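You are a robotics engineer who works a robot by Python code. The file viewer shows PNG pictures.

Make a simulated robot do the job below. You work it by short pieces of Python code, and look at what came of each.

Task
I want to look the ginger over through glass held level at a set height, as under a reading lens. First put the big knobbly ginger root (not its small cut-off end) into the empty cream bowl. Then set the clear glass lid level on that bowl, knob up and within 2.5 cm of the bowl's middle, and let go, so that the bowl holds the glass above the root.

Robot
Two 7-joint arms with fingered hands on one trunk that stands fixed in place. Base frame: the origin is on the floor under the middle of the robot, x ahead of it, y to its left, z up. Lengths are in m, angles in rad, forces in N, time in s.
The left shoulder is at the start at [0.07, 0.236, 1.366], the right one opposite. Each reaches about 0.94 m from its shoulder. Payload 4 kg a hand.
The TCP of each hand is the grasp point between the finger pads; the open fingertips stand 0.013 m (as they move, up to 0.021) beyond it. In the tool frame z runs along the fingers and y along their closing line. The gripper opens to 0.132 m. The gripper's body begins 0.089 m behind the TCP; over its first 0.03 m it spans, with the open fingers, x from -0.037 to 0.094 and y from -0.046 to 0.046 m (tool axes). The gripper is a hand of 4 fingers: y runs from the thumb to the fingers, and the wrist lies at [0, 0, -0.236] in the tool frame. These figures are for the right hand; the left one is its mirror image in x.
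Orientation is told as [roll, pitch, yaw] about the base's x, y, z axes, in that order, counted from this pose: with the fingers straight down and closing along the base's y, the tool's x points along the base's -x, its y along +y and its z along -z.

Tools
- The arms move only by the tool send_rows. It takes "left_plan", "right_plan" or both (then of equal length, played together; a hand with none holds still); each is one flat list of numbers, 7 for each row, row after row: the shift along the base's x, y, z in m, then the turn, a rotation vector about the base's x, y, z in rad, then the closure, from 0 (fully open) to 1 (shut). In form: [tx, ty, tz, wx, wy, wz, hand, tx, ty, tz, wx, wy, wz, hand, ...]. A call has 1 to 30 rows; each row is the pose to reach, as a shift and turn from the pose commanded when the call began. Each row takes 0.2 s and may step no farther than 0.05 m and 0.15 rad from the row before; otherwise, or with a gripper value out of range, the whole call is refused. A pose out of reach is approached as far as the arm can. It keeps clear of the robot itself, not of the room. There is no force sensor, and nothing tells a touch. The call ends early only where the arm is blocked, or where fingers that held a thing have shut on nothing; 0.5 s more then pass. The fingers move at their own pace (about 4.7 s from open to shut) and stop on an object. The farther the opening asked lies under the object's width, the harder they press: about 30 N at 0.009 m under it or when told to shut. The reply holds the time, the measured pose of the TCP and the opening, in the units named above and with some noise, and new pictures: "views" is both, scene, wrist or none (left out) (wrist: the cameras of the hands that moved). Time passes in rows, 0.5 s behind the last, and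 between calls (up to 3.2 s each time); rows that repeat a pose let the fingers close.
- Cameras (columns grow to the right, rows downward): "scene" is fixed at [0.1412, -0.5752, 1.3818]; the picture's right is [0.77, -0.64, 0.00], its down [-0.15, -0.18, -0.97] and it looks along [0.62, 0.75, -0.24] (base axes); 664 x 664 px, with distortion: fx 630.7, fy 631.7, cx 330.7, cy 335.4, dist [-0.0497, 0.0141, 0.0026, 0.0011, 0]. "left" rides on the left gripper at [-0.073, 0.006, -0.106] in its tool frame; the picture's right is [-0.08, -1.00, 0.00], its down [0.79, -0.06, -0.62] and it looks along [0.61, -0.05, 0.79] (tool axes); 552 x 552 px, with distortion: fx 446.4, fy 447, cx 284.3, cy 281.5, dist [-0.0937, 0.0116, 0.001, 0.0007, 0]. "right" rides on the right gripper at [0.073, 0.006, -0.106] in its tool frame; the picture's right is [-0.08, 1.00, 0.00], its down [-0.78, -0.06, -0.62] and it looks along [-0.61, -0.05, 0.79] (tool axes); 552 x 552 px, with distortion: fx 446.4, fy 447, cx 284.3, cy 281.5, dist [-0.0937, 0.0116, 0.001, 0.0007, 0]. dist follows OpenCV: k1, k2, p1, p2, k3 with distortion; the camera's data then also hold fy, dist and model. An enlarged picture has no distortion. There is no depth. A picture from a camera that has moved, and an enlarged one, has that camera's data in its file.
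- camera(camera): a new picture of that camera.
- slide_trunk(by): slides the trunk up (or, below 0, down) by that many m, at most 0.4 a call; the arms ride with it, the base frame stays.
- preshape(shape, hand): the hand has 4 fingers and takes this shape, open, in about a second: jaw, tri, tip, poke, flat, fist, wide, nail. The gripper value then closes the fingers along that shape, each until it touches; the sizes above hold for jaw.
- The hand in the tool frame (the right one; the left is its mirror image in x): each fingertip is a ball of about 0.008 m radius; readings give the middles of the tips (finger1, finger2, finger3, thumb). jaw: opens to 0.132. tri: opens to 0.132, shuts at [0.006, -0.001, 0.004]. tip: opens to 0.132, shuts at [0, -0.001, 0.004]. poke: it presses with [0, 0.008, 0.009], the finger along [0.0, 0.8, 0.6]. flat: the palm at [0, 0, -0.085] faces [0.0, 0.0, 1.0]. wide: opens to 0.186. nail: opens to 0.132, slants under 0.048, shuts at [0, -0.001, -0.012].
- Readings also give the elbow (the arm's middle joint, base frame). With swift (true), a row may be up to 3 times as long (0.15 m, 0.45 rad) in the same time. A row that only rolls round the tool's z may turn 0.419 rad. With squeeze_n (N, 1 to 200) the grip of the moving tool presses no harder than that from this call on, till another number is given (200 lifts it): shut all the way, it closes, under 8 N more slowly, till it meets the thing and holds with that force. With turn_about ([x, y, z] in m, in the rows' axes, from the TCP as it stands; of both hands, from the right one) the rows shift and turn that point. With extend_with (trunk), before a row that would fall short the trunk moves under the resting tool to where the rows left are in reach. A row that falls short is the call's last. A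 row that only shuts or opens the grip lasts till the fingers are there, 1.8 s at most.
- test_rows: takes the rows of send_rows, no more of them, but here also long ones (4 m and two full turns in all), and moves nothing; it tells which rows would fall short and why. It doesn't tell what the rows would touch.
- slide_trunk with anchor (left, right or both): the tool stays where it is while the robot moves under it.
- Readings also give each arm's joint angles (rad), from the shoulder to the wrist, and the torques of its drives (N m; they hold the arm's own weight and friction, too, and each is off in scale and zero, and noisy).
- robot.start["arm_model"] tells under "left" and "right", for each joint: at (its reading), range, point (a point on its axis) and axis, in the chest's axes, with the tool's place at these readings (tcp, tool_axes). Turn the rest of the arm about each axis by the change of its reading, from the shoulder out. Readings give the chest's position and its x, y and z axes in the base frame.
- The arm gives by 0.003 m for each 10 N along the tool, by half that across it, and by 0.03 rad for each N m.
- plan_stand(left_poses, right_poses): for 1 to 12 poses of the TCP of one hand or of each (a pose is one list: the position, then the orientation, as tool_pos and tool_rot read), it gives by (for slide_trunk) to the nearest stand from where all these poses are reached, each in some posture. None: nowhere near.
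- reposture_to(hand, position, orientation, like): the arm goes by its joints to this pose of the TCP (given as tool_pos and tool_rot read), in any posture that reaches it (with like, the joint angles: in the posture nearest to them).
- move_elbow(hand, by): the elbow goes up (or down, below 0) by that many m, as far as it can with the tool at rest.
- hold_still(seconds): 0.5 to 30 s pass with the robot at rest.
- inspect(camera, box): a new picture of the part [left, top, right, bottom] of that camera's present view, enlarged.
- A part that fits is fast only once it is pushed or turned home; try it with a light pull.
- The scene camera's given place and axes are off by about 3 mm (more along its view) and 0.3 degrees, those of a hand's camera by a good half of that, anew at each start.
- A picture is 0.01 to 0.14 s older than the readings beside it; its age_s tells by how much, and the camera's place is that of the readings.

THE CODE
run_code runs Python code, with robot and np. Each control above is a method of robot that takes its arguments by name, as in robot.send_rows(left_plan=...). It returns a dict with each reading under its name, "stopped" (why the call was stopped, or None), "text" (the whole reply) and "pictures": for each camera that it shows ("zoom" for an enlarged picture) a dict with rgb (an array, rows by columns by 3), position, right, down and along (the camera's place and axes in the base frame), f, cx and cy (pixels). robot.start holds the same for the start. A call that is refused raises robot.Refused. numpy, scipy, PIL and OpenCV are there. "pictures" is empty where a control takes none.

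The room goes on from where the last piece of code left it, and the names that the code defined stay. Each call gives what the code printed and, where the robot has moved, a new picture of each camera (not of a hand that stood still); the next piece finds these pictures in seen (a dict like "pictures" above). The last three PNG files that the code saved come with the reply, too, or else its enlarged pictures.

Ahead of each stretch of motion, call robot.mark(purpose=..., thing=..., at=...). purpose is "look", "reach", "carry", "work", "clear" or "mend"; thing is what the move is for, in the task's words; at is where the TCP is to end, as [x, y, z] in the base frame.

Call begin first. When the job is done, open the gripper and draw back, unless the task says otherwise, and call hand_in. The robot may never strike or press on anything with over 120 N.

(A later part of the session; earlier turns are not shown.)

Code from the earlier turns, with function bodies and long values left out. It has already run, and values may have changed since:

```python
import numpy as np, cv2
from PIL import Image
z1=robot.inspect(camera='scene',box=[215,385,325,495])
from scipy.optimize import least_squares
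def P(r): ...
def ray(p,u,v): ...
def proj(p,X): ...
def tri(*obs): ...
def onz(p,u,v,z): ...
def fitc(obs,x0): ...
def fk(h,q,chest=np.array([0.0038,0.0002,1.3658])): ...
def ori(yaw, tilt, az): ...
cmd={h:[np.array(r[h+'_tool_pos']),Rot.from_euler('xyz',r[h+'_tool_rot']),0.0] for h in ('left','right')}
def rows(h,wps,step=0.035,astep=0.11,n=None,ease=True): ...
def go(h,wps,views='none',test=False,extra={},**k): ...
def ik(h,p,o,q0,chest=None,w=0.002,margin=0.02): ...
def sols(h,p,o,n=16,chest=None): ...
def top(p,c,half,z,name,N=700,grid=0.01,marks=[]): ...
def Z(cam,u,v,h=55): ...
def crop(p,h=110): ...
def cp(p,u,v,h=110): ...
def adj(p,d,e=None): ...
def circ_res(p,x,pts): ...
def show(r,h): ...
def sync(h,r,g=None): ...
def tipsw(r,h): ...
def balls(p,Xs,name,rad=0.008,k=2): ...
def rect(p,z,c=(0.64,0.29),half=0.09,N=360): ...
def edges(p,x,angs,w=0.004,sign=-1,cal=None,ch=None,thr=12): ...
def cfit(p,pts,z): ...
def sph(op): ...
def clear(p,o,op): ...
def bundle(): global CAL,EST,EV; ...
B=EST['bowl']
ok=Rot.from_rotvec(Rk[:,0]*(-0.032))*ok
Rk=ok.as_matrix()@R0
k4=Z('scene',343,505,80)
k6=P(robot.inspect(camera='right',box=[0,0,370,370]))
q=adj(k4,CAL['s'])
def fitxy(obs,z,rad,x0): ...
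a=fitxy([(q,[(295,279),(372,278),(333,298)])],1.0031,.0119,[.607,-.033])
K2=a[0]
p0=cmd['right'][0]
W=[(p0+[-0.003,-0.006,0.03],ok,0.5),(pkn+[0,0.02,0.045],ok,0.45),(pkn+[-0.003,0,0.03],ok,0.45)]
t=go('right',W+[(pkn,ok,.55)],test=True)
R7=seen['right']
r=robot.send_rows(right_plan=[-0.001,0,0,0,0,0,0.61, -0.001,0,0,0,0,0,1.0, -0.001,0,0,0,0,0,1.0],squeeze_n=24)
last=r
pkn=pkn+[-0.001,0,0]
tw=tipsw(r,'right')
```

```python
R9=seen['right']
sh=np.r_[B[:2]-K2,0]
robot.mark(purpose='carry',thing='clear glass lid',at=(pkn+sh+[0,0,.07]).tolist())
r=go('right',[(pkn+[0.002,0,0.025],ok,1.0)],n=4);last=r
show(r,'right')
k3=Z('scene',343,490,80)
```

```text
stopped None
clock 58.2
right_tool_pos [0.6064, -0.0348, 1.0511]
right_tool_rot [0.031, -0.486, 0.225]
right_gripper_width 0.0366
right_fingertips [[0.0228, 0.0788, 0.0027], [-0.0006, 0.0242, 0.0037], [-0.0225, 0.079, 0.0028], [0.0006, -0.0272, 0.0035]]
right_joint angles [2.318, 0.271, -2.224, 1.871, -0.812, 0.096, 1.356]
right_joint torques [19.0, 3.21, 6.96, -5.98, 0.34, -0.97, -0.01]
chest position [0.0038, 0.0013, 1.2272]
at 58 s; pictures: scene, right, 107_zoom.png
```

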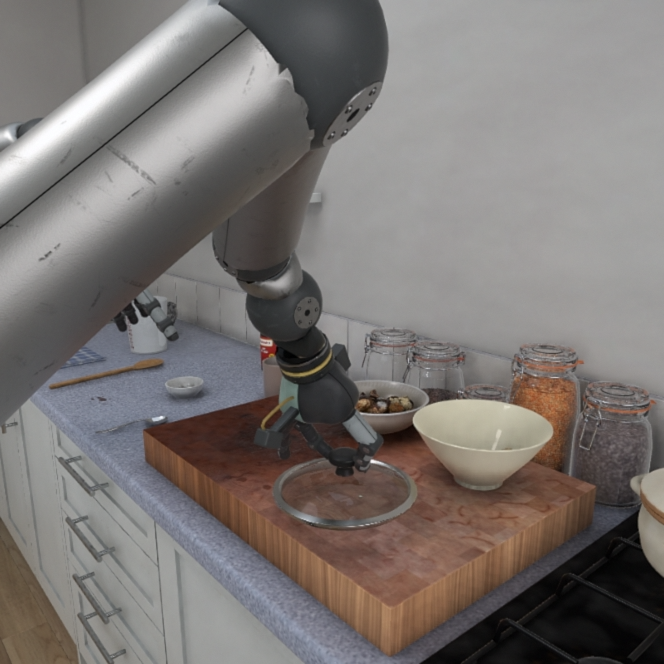

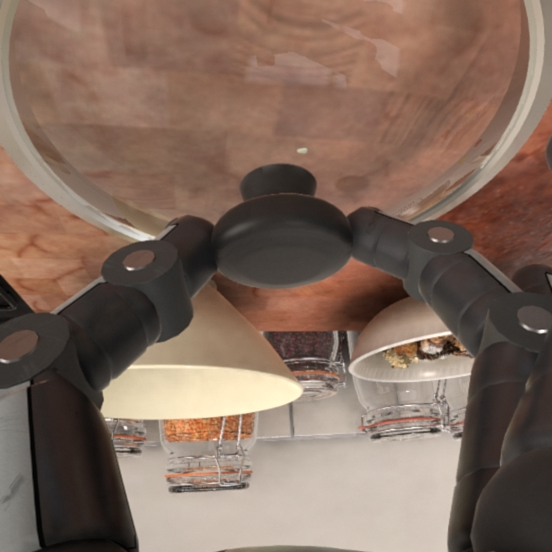

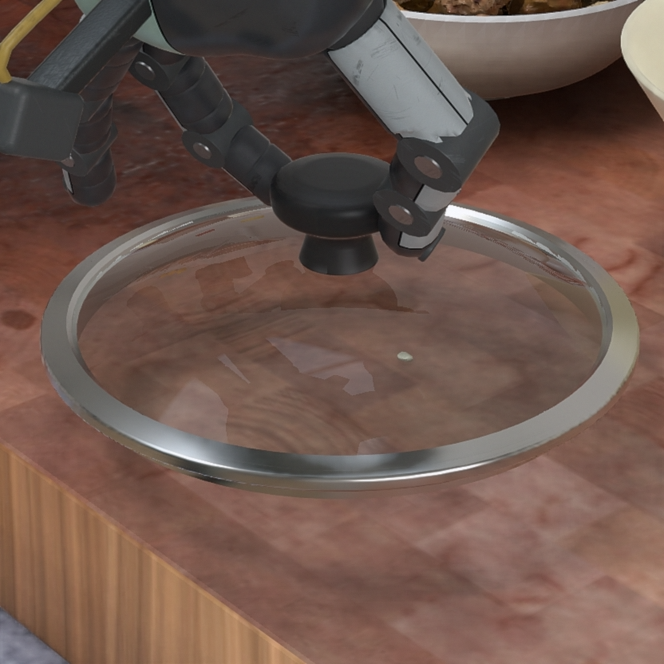

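```python
W=[(pkn+sh*.06+[0,0,.092],ok,1),(pkn+sh*.4+[0,0,.115],ok,1),(pkn+sh+[0,0,.102],ok,1)]
t=go('right',W+[(pkn+sh+[0,0,.06],ok,1)],test=True);print(t['text'])
if t['text'].startswith('every'):
    r=go('right',W,n=16);last=r
    show(r,'right')
    m1=P(robot.inspect(camera='scene',box=[400,320,570,490]))
```

```text
every row is in reach
right fingertips at the last pose, as now bent (base frame): [[0.779, -0.008, 1.073], [0.812, -0.056, 1.081], [0.818, 0.002, 1.095], [0.824, -0.106, 1.081]]
stopped None
clock 62.4
right_tool_pos [0.8163, -0.0796, 1.1254]
right_tool_rot [0.031, -0.485, 0.226]
right_gripper_width 0.0366
right_fingertips [[0.0228, 0.0788, 0.0027], [-0.0006, 0.0242, 0.0037], [-0.0225, 0.079, 0.0028], [0.0006, -0.0272, 0.0035]]
right_joint angles [2.039, 0.016, -2.248, 0.71, -0.965, 0.581, 0.682]
right_joint torques [27.34, 3.5, 4.4, -6.89, 0.76, -0.65, 0.03]
chest position [0.0055, 0.0011, 1.2264]
at 62 s; pictures: scene, right, 111_zoom.png
```

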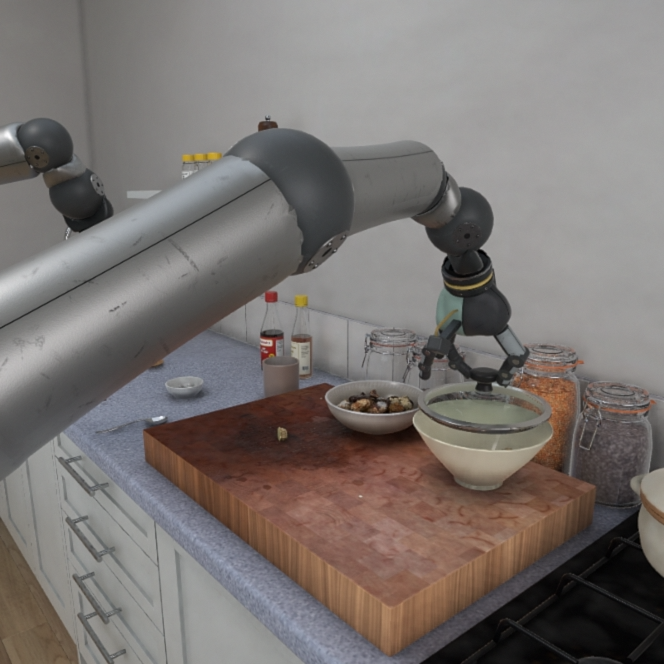

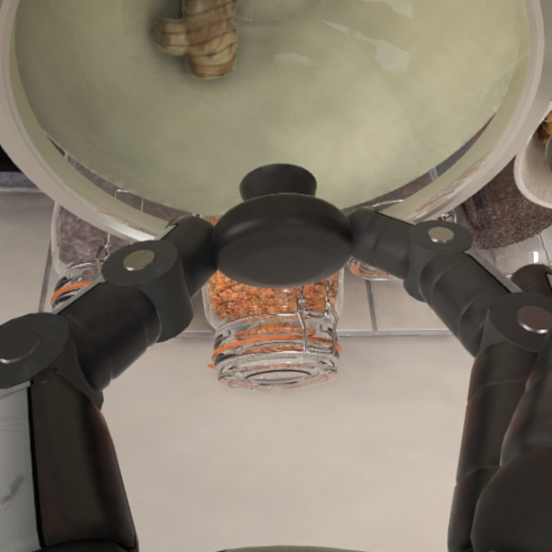

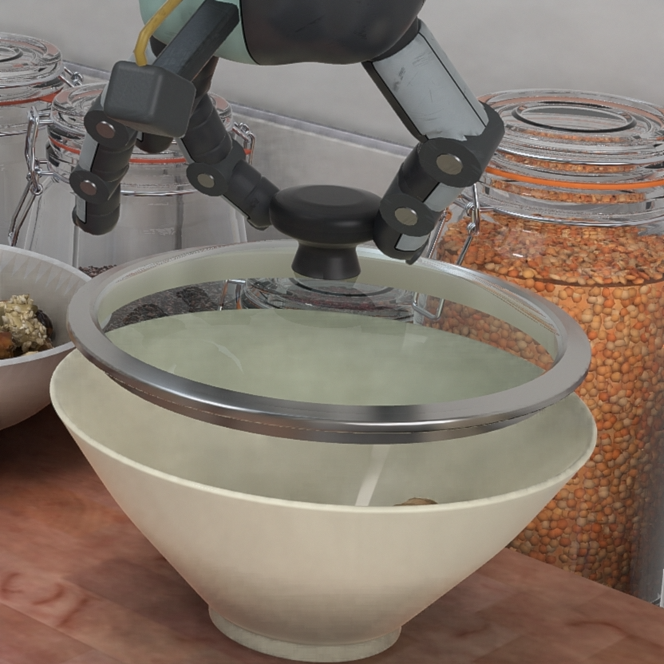

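```python
R10=seen['right']
def overlay(p,cs,name,k=1.5):
    im=cv2.resize(p['rgb'],None,fx=k,fy=k,interpolation=cv2.INTER_CUBIC);t=np.linspace(0,6.283,120)
    for x,col in cs:
        X=np.c_[x[0]+x[3]*np.cos(t),x[1]+x[3]*np.sin(t),x[2]+0*t];d=X-p['position'];X=X[d@p['along']/np.linalg.norm(d,axis=1)>.7]
        for u,v in proj(p,X): cv2.circle(im,(int((u+.5)*k),int((v+.5)*k)),1,col,-1)
    Image.fromarray(im).save(name)
off=np.r_[0.6062,-0.0350,0.9826]-[0.6045,-0.0346,1.0253]
Lc=np.r_[np.array(last['right_tool_pos'])+off,.0899];print(Lc,B)
overlay(adj(m1,CAL['s']),[(B,(255,0,0)),(Lc,(0,255,0))],'o1.png')
overlay(adj(R10,CAL['r']),[(B,(255,0,0)),(Lc,(0,255,0))],'o2.png',2)
print(fitxy([(adj(m1,CAL['s']),[(67,322),(591,358),(370,425)])],Lc[2],.0899,Lc[:2]))
```

```text
[ 0.818  -0.08    1.0827  0.0899] [ 0.81824231 -0.08066498  1.05531829  0.09512052]
(array([ 0.819, -0.081]), array([ 0.2,  0.2, -0.2]))
at 62 s; pictures: o1.png, o2.png
```

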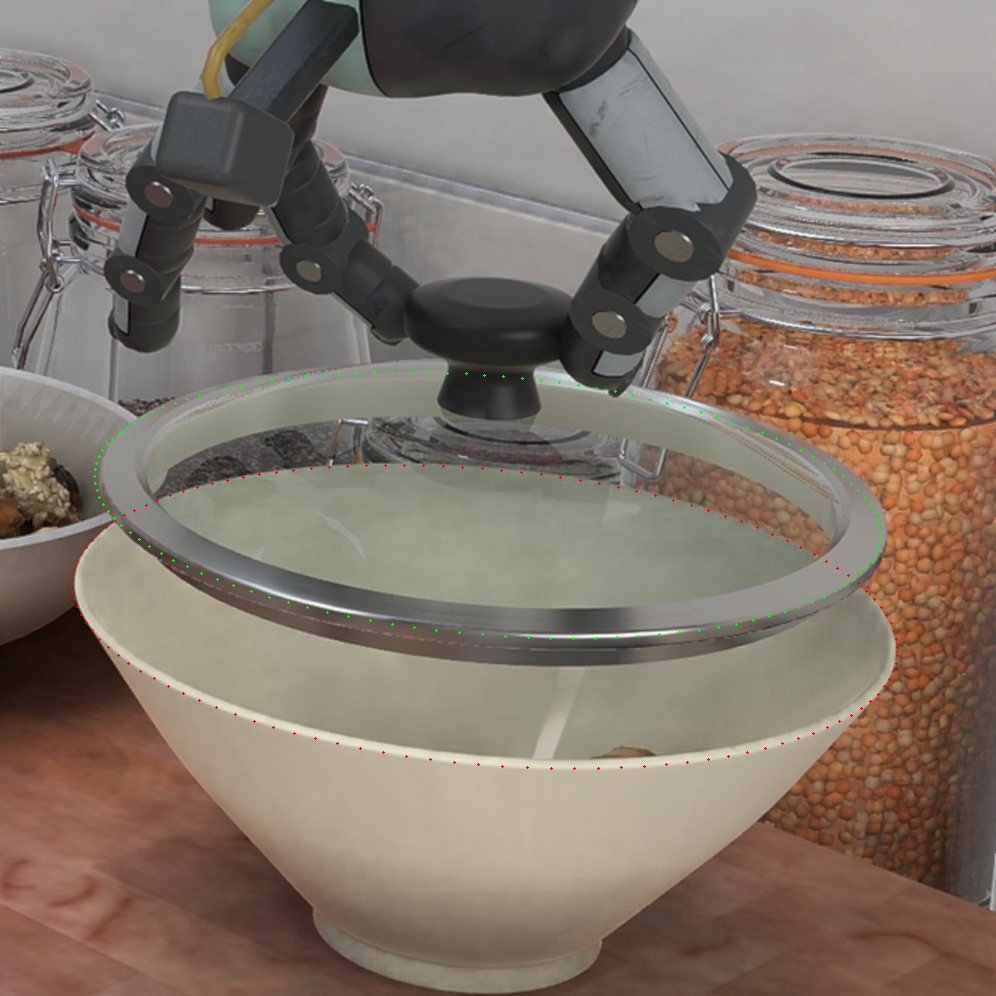

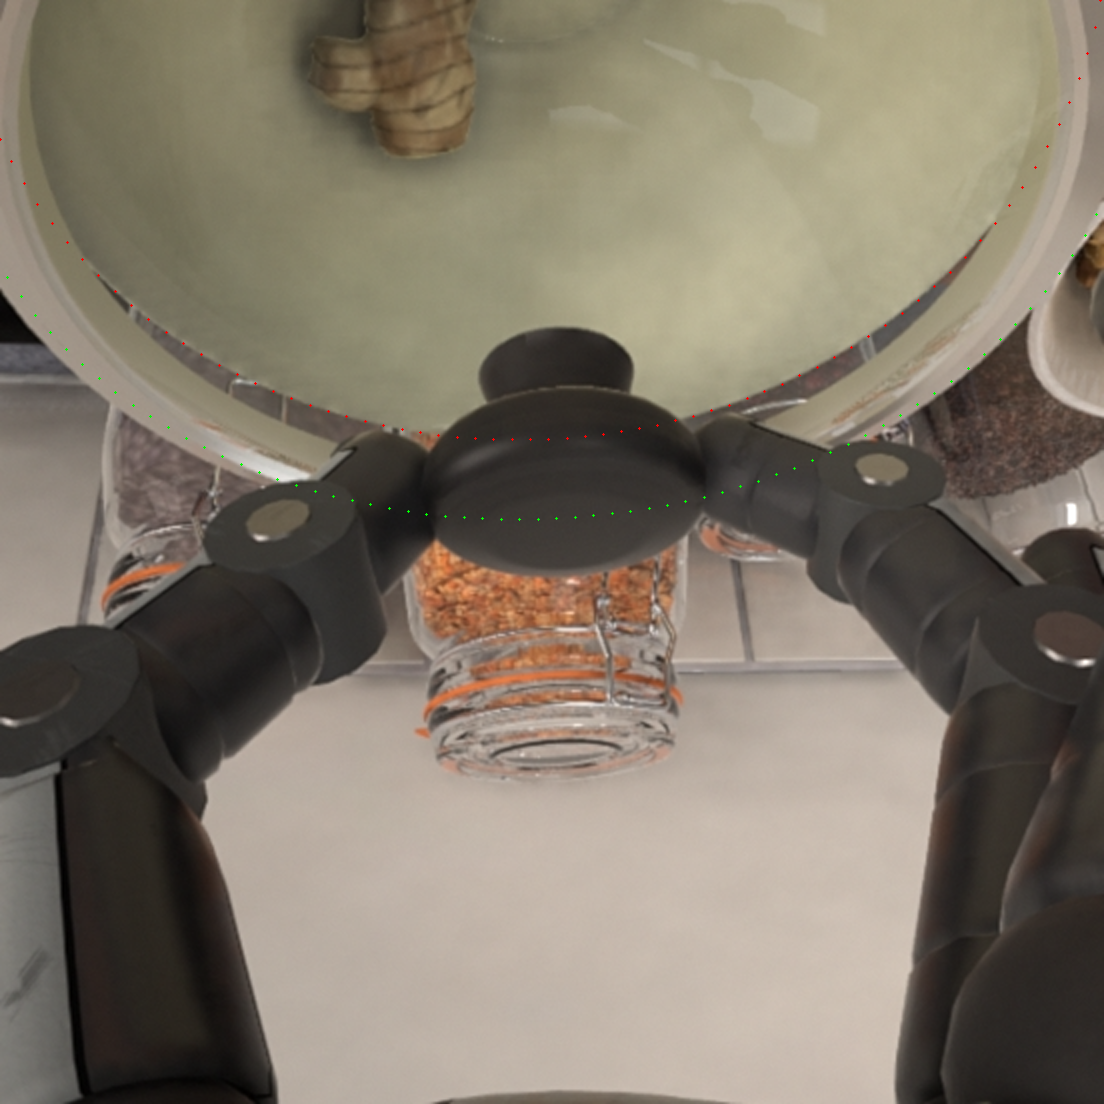

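```python
pp=cmd['right'][0]+[-0.0004,0,-0.029]
robot.mark(purpose='carry',thing='clear glass lid',at=pp.tolist())
a=np.zeros((6,7));a[:,6]=1;a[:,0]=-0.0004;a[:,2]=[-.006,-.014,-.021,-.025,-.0275,-.029]
r=robot.send_rows(right_plan=a.ravel().tolist());last=r;cmd['right'][0]=pp
show(r,'right')
m2=P(robot.inspect(camera='scene',box=[400,330,570,500]))
Lc=np.r_[np.array(last['right_tool_pos'])+off,.0899];print(Lc)
overlay(adj(m2,CAL['s']),[(B,(255,0,0)),(Lc,(0,255,0))],'o1.png')
```

```text
stopped None
clock 63.8
right_tool_pos [0.8154, -0.0803, 1.1]
right_tool_rot [0.03, -0.489, 0.224]
right_gripper_width 0.0364
right_fingertips [[0.0228, 0.0788, 0.0027], [-0.0006, 0.0242, 0.0037], [-0.0225, 0.079, 0.0028], [0.0006, -0.0272, 0.0035]]
right_joint angles [2.009, 0.049, -2.215, 0.771, -0.944, 0.504, 0.698]
right_joint torques [22.24, 2.8, 4.17, -4.72, 0.24, 0.12, 0.06]
chest position [0.0055, 0.0001, 1.2264]
[ 0.8171 -0.0807  1.0573  0.0899]
at 64 s; pictures: scene, right, o1.png
```

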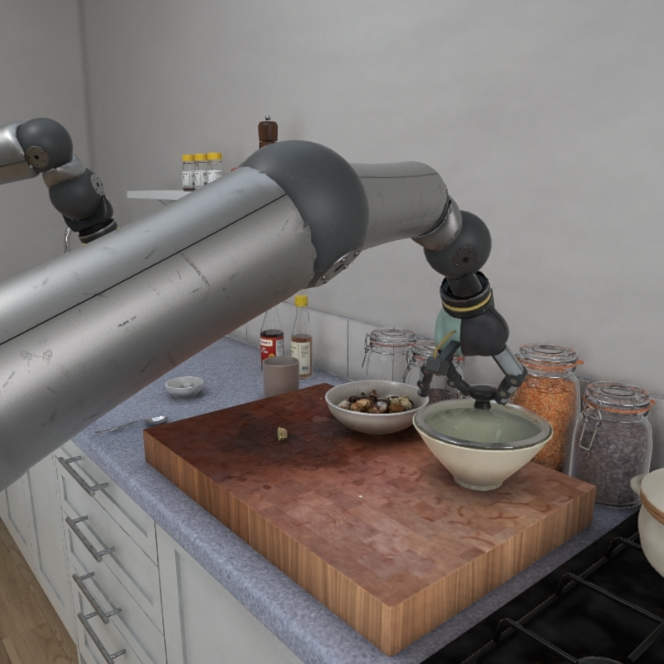

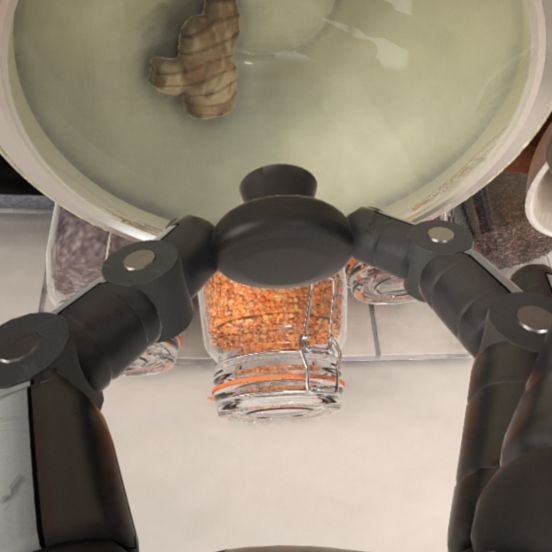

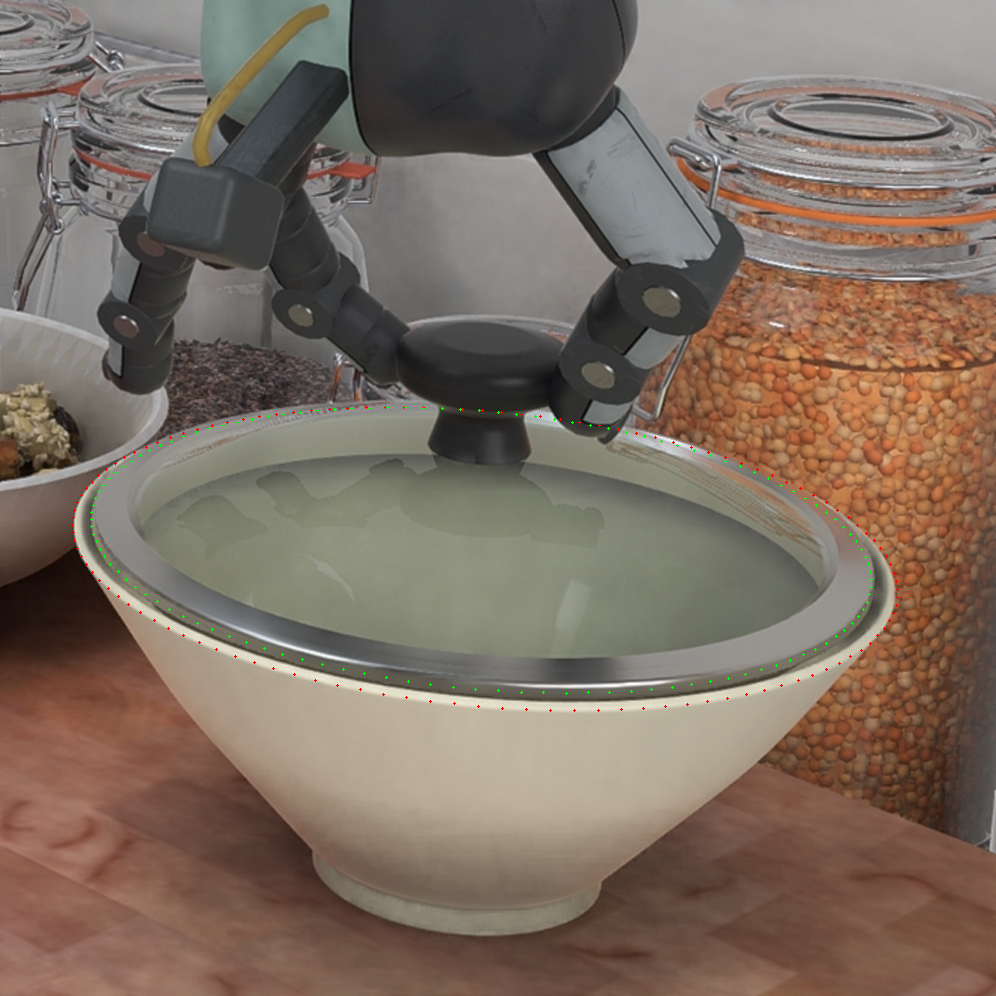

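```python
pe=np.array([0.60,-0.14,1.20])
robot.mark(purpose='clear',thing='clear glass lid',at=pe.tolist())
r=robot.send_rows(right_plan=[0,0,.002,0,0,0,.70, 0,0,.002,0,0,0,.48]);last=r
cmd['right']=[pp+[0,0,.002],ok,.48]
print(r['right_gripper_width'],r['right_tool_pos'],r['stopped'])
assert r['right_gripper_width']>0.055
W=[(pp+[-0.02,-0.004,0.045],ok,0.35),(pe,ori(10,22,10),0.0)]
t=go('right',W,test=True);print(t['text'])
if t['text'].startswith('every'):
    r=go('right',W,n=12);last=r
    show(r,'right')
    m3=P(robot.inspect(camera='scene',box=[400,330,570,500]))
```

```text
0.0685 [0.8163, -0.0801, 1.0983] None
every row is in reach
right fingertips at the last pose, as now bent (base frame): [[0.557, -0.045, 1.202], [0.595, -0.098, 1.194], [0.599, -0.038, 1.219], [0.609, -0.183, 1.196]]
stopped None
clock 68.4
right_tool_pos [0.5992, -0.1395, 1.1995]
right_tool_rot [-0.002, -0.383, 0.176]
right_gripper_width 0.1306
right_fingertips [[0.0227, 0.1023, -0.0121], [-0.0003, 0.0729, 0.005], [-0.023, 0.1023, -0.0121], [0.0004, -0.0735, 0.004]]
right_joint angles [2.461, 0.487, -2.035, 1.695, -1.243, 0.442, 1.021]
right_joint torques [16.51, -2.39, 6.24, -5.78, 0.25, -0.19, 0.0]
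chest position [0.0042, 0.0008, 1.2268]
at 68 s; pictures: scene, right, 119_zoom.png
```

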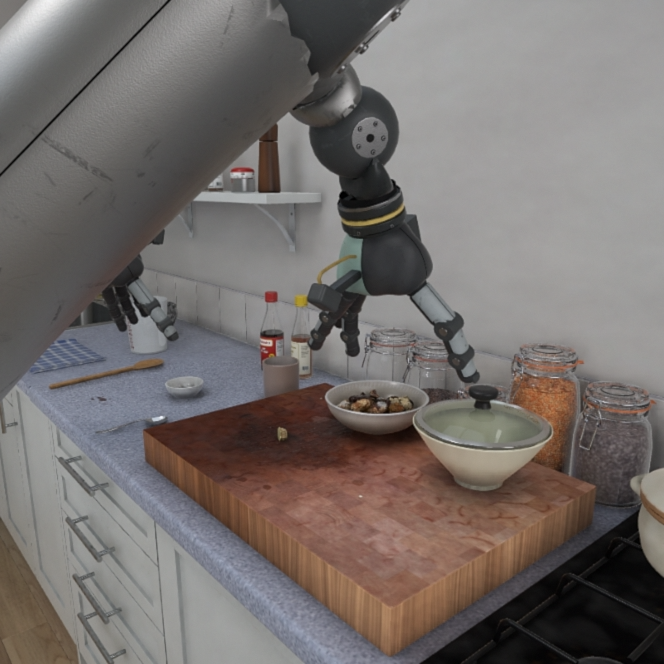

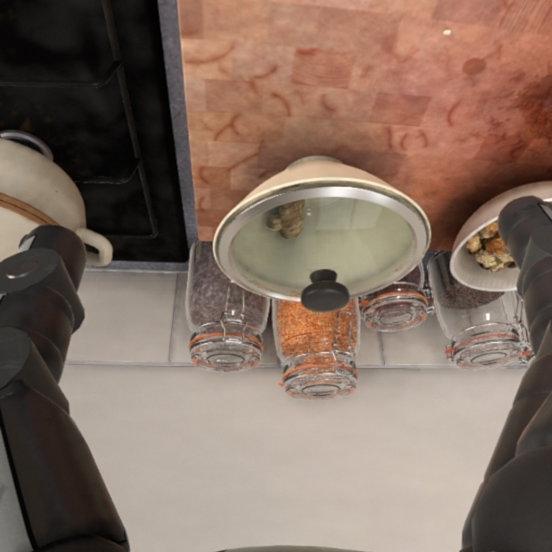

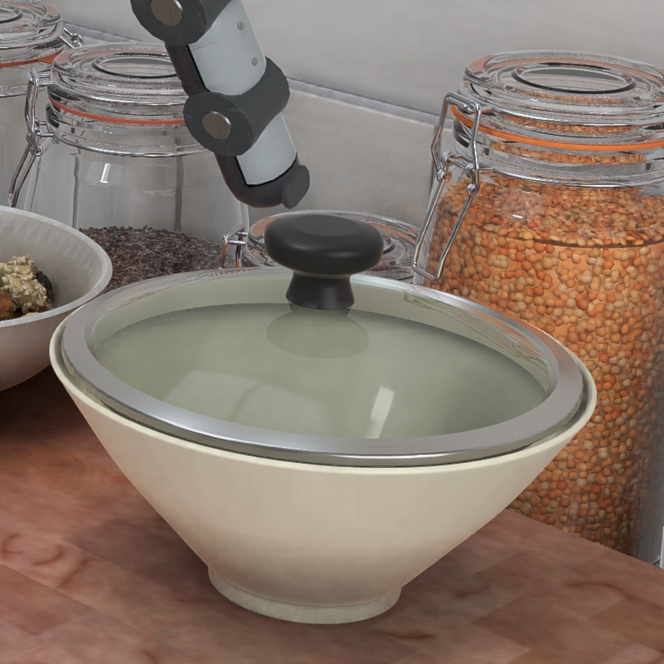

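```python
f1=P(robot.inspect(camera='right',box=[200,120,440,360]))
print('stem',fitxy([(adj(m3,CAL['s']),[(286,297),(354,300),(320,309)])],1.0573+.0214,.0119,B[:2]),B)
print('knob',tri((adj(m3,CAL['s']),324,231),(adj(seen['right'],CAL['r']),325,300)))
Lc=np.r_[B[:2],1.0578,.0899]
overlay(adj(f1,CAL['r']),[(B,(255,0,0)),(Lc,(0,255,0))],'o1.png')
overlay(adj(m3,CAL['s']),[(B,(255,0,0)),(Lc,(0,255,0))],'o2.png')
f2=P(robot.inspect(camera='scene',box=[215,385,325,495]))
Image.fromarray(np.hstack([P(z1)['rgb'][150:450,100:550],f2['rgb'][150:450,100:550]])).save('o3.png')
```

```text
stem (array([ 0.82  , -0.0792]), array([-0.1, -0.1,  0. ])) [ 0.81824231 -0.08066498  1.05531829  0.09512052]
knob (array([ 0.8148, -0.0827,  1.1046]), [0.0011, 0.0011])
at 68 s; pictures: o1.png, o2.png, o3.png
```

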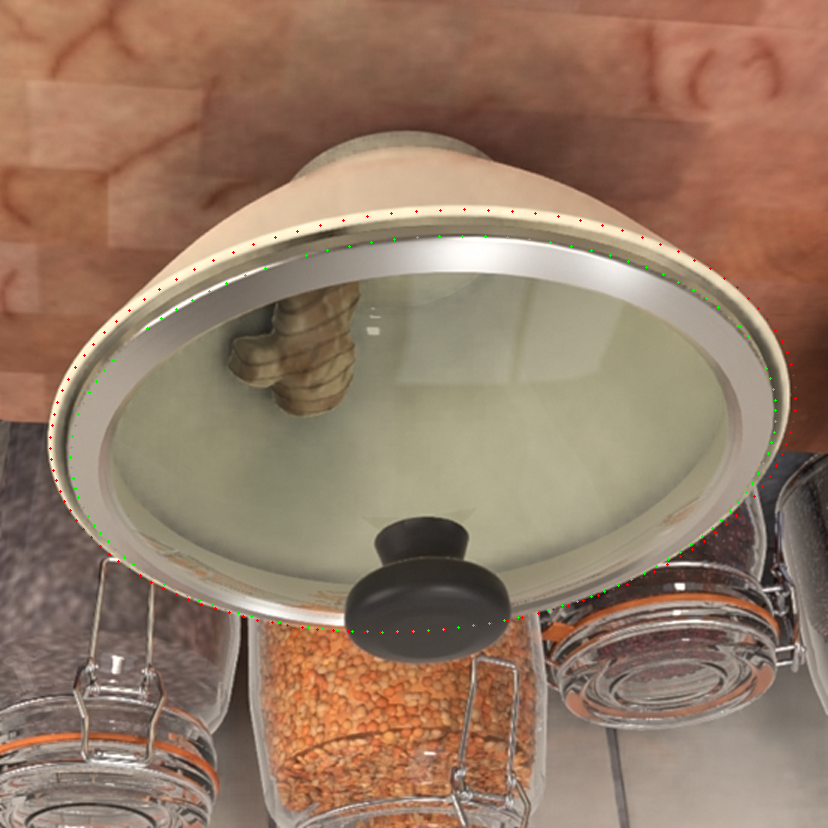

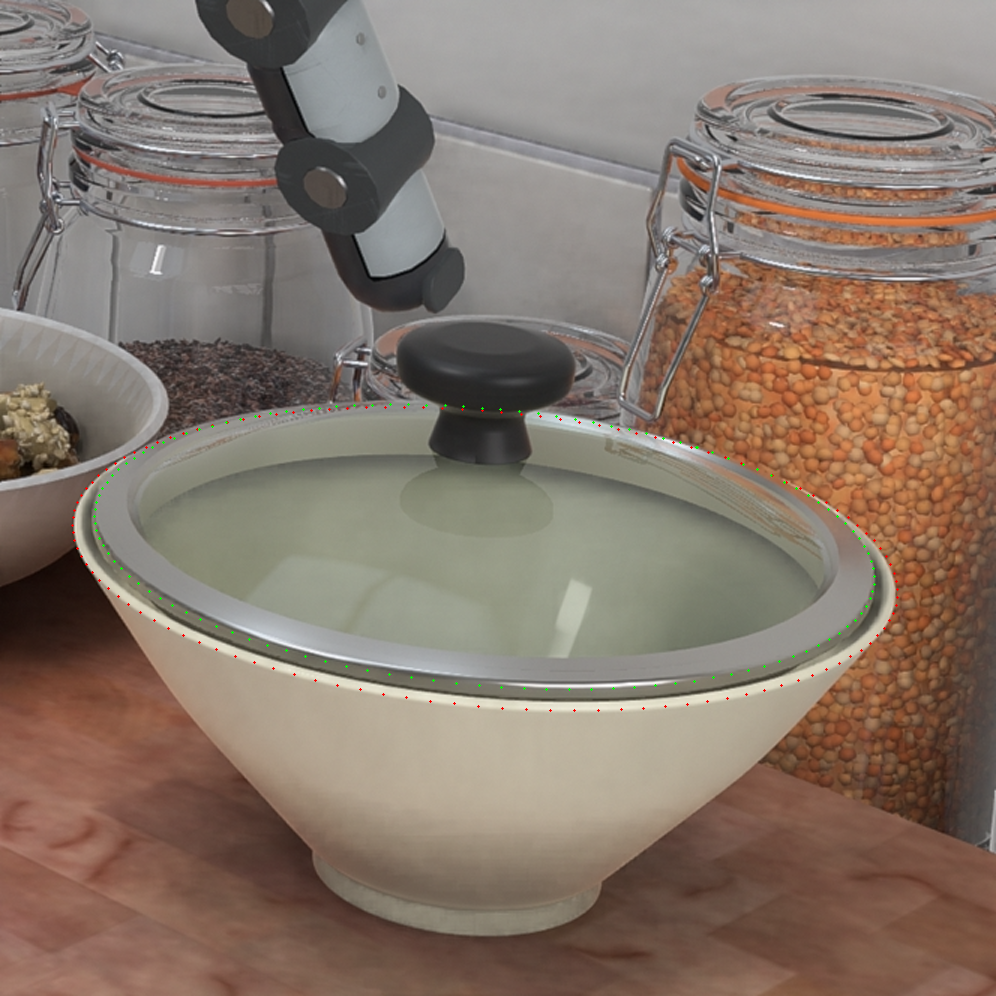

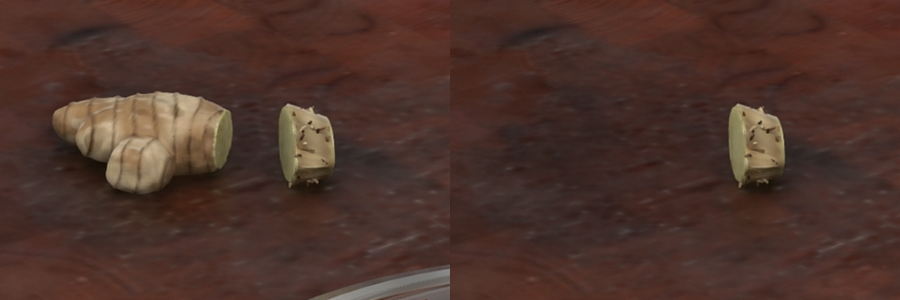

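Request:
hand_in()

```text
Handed in.
```

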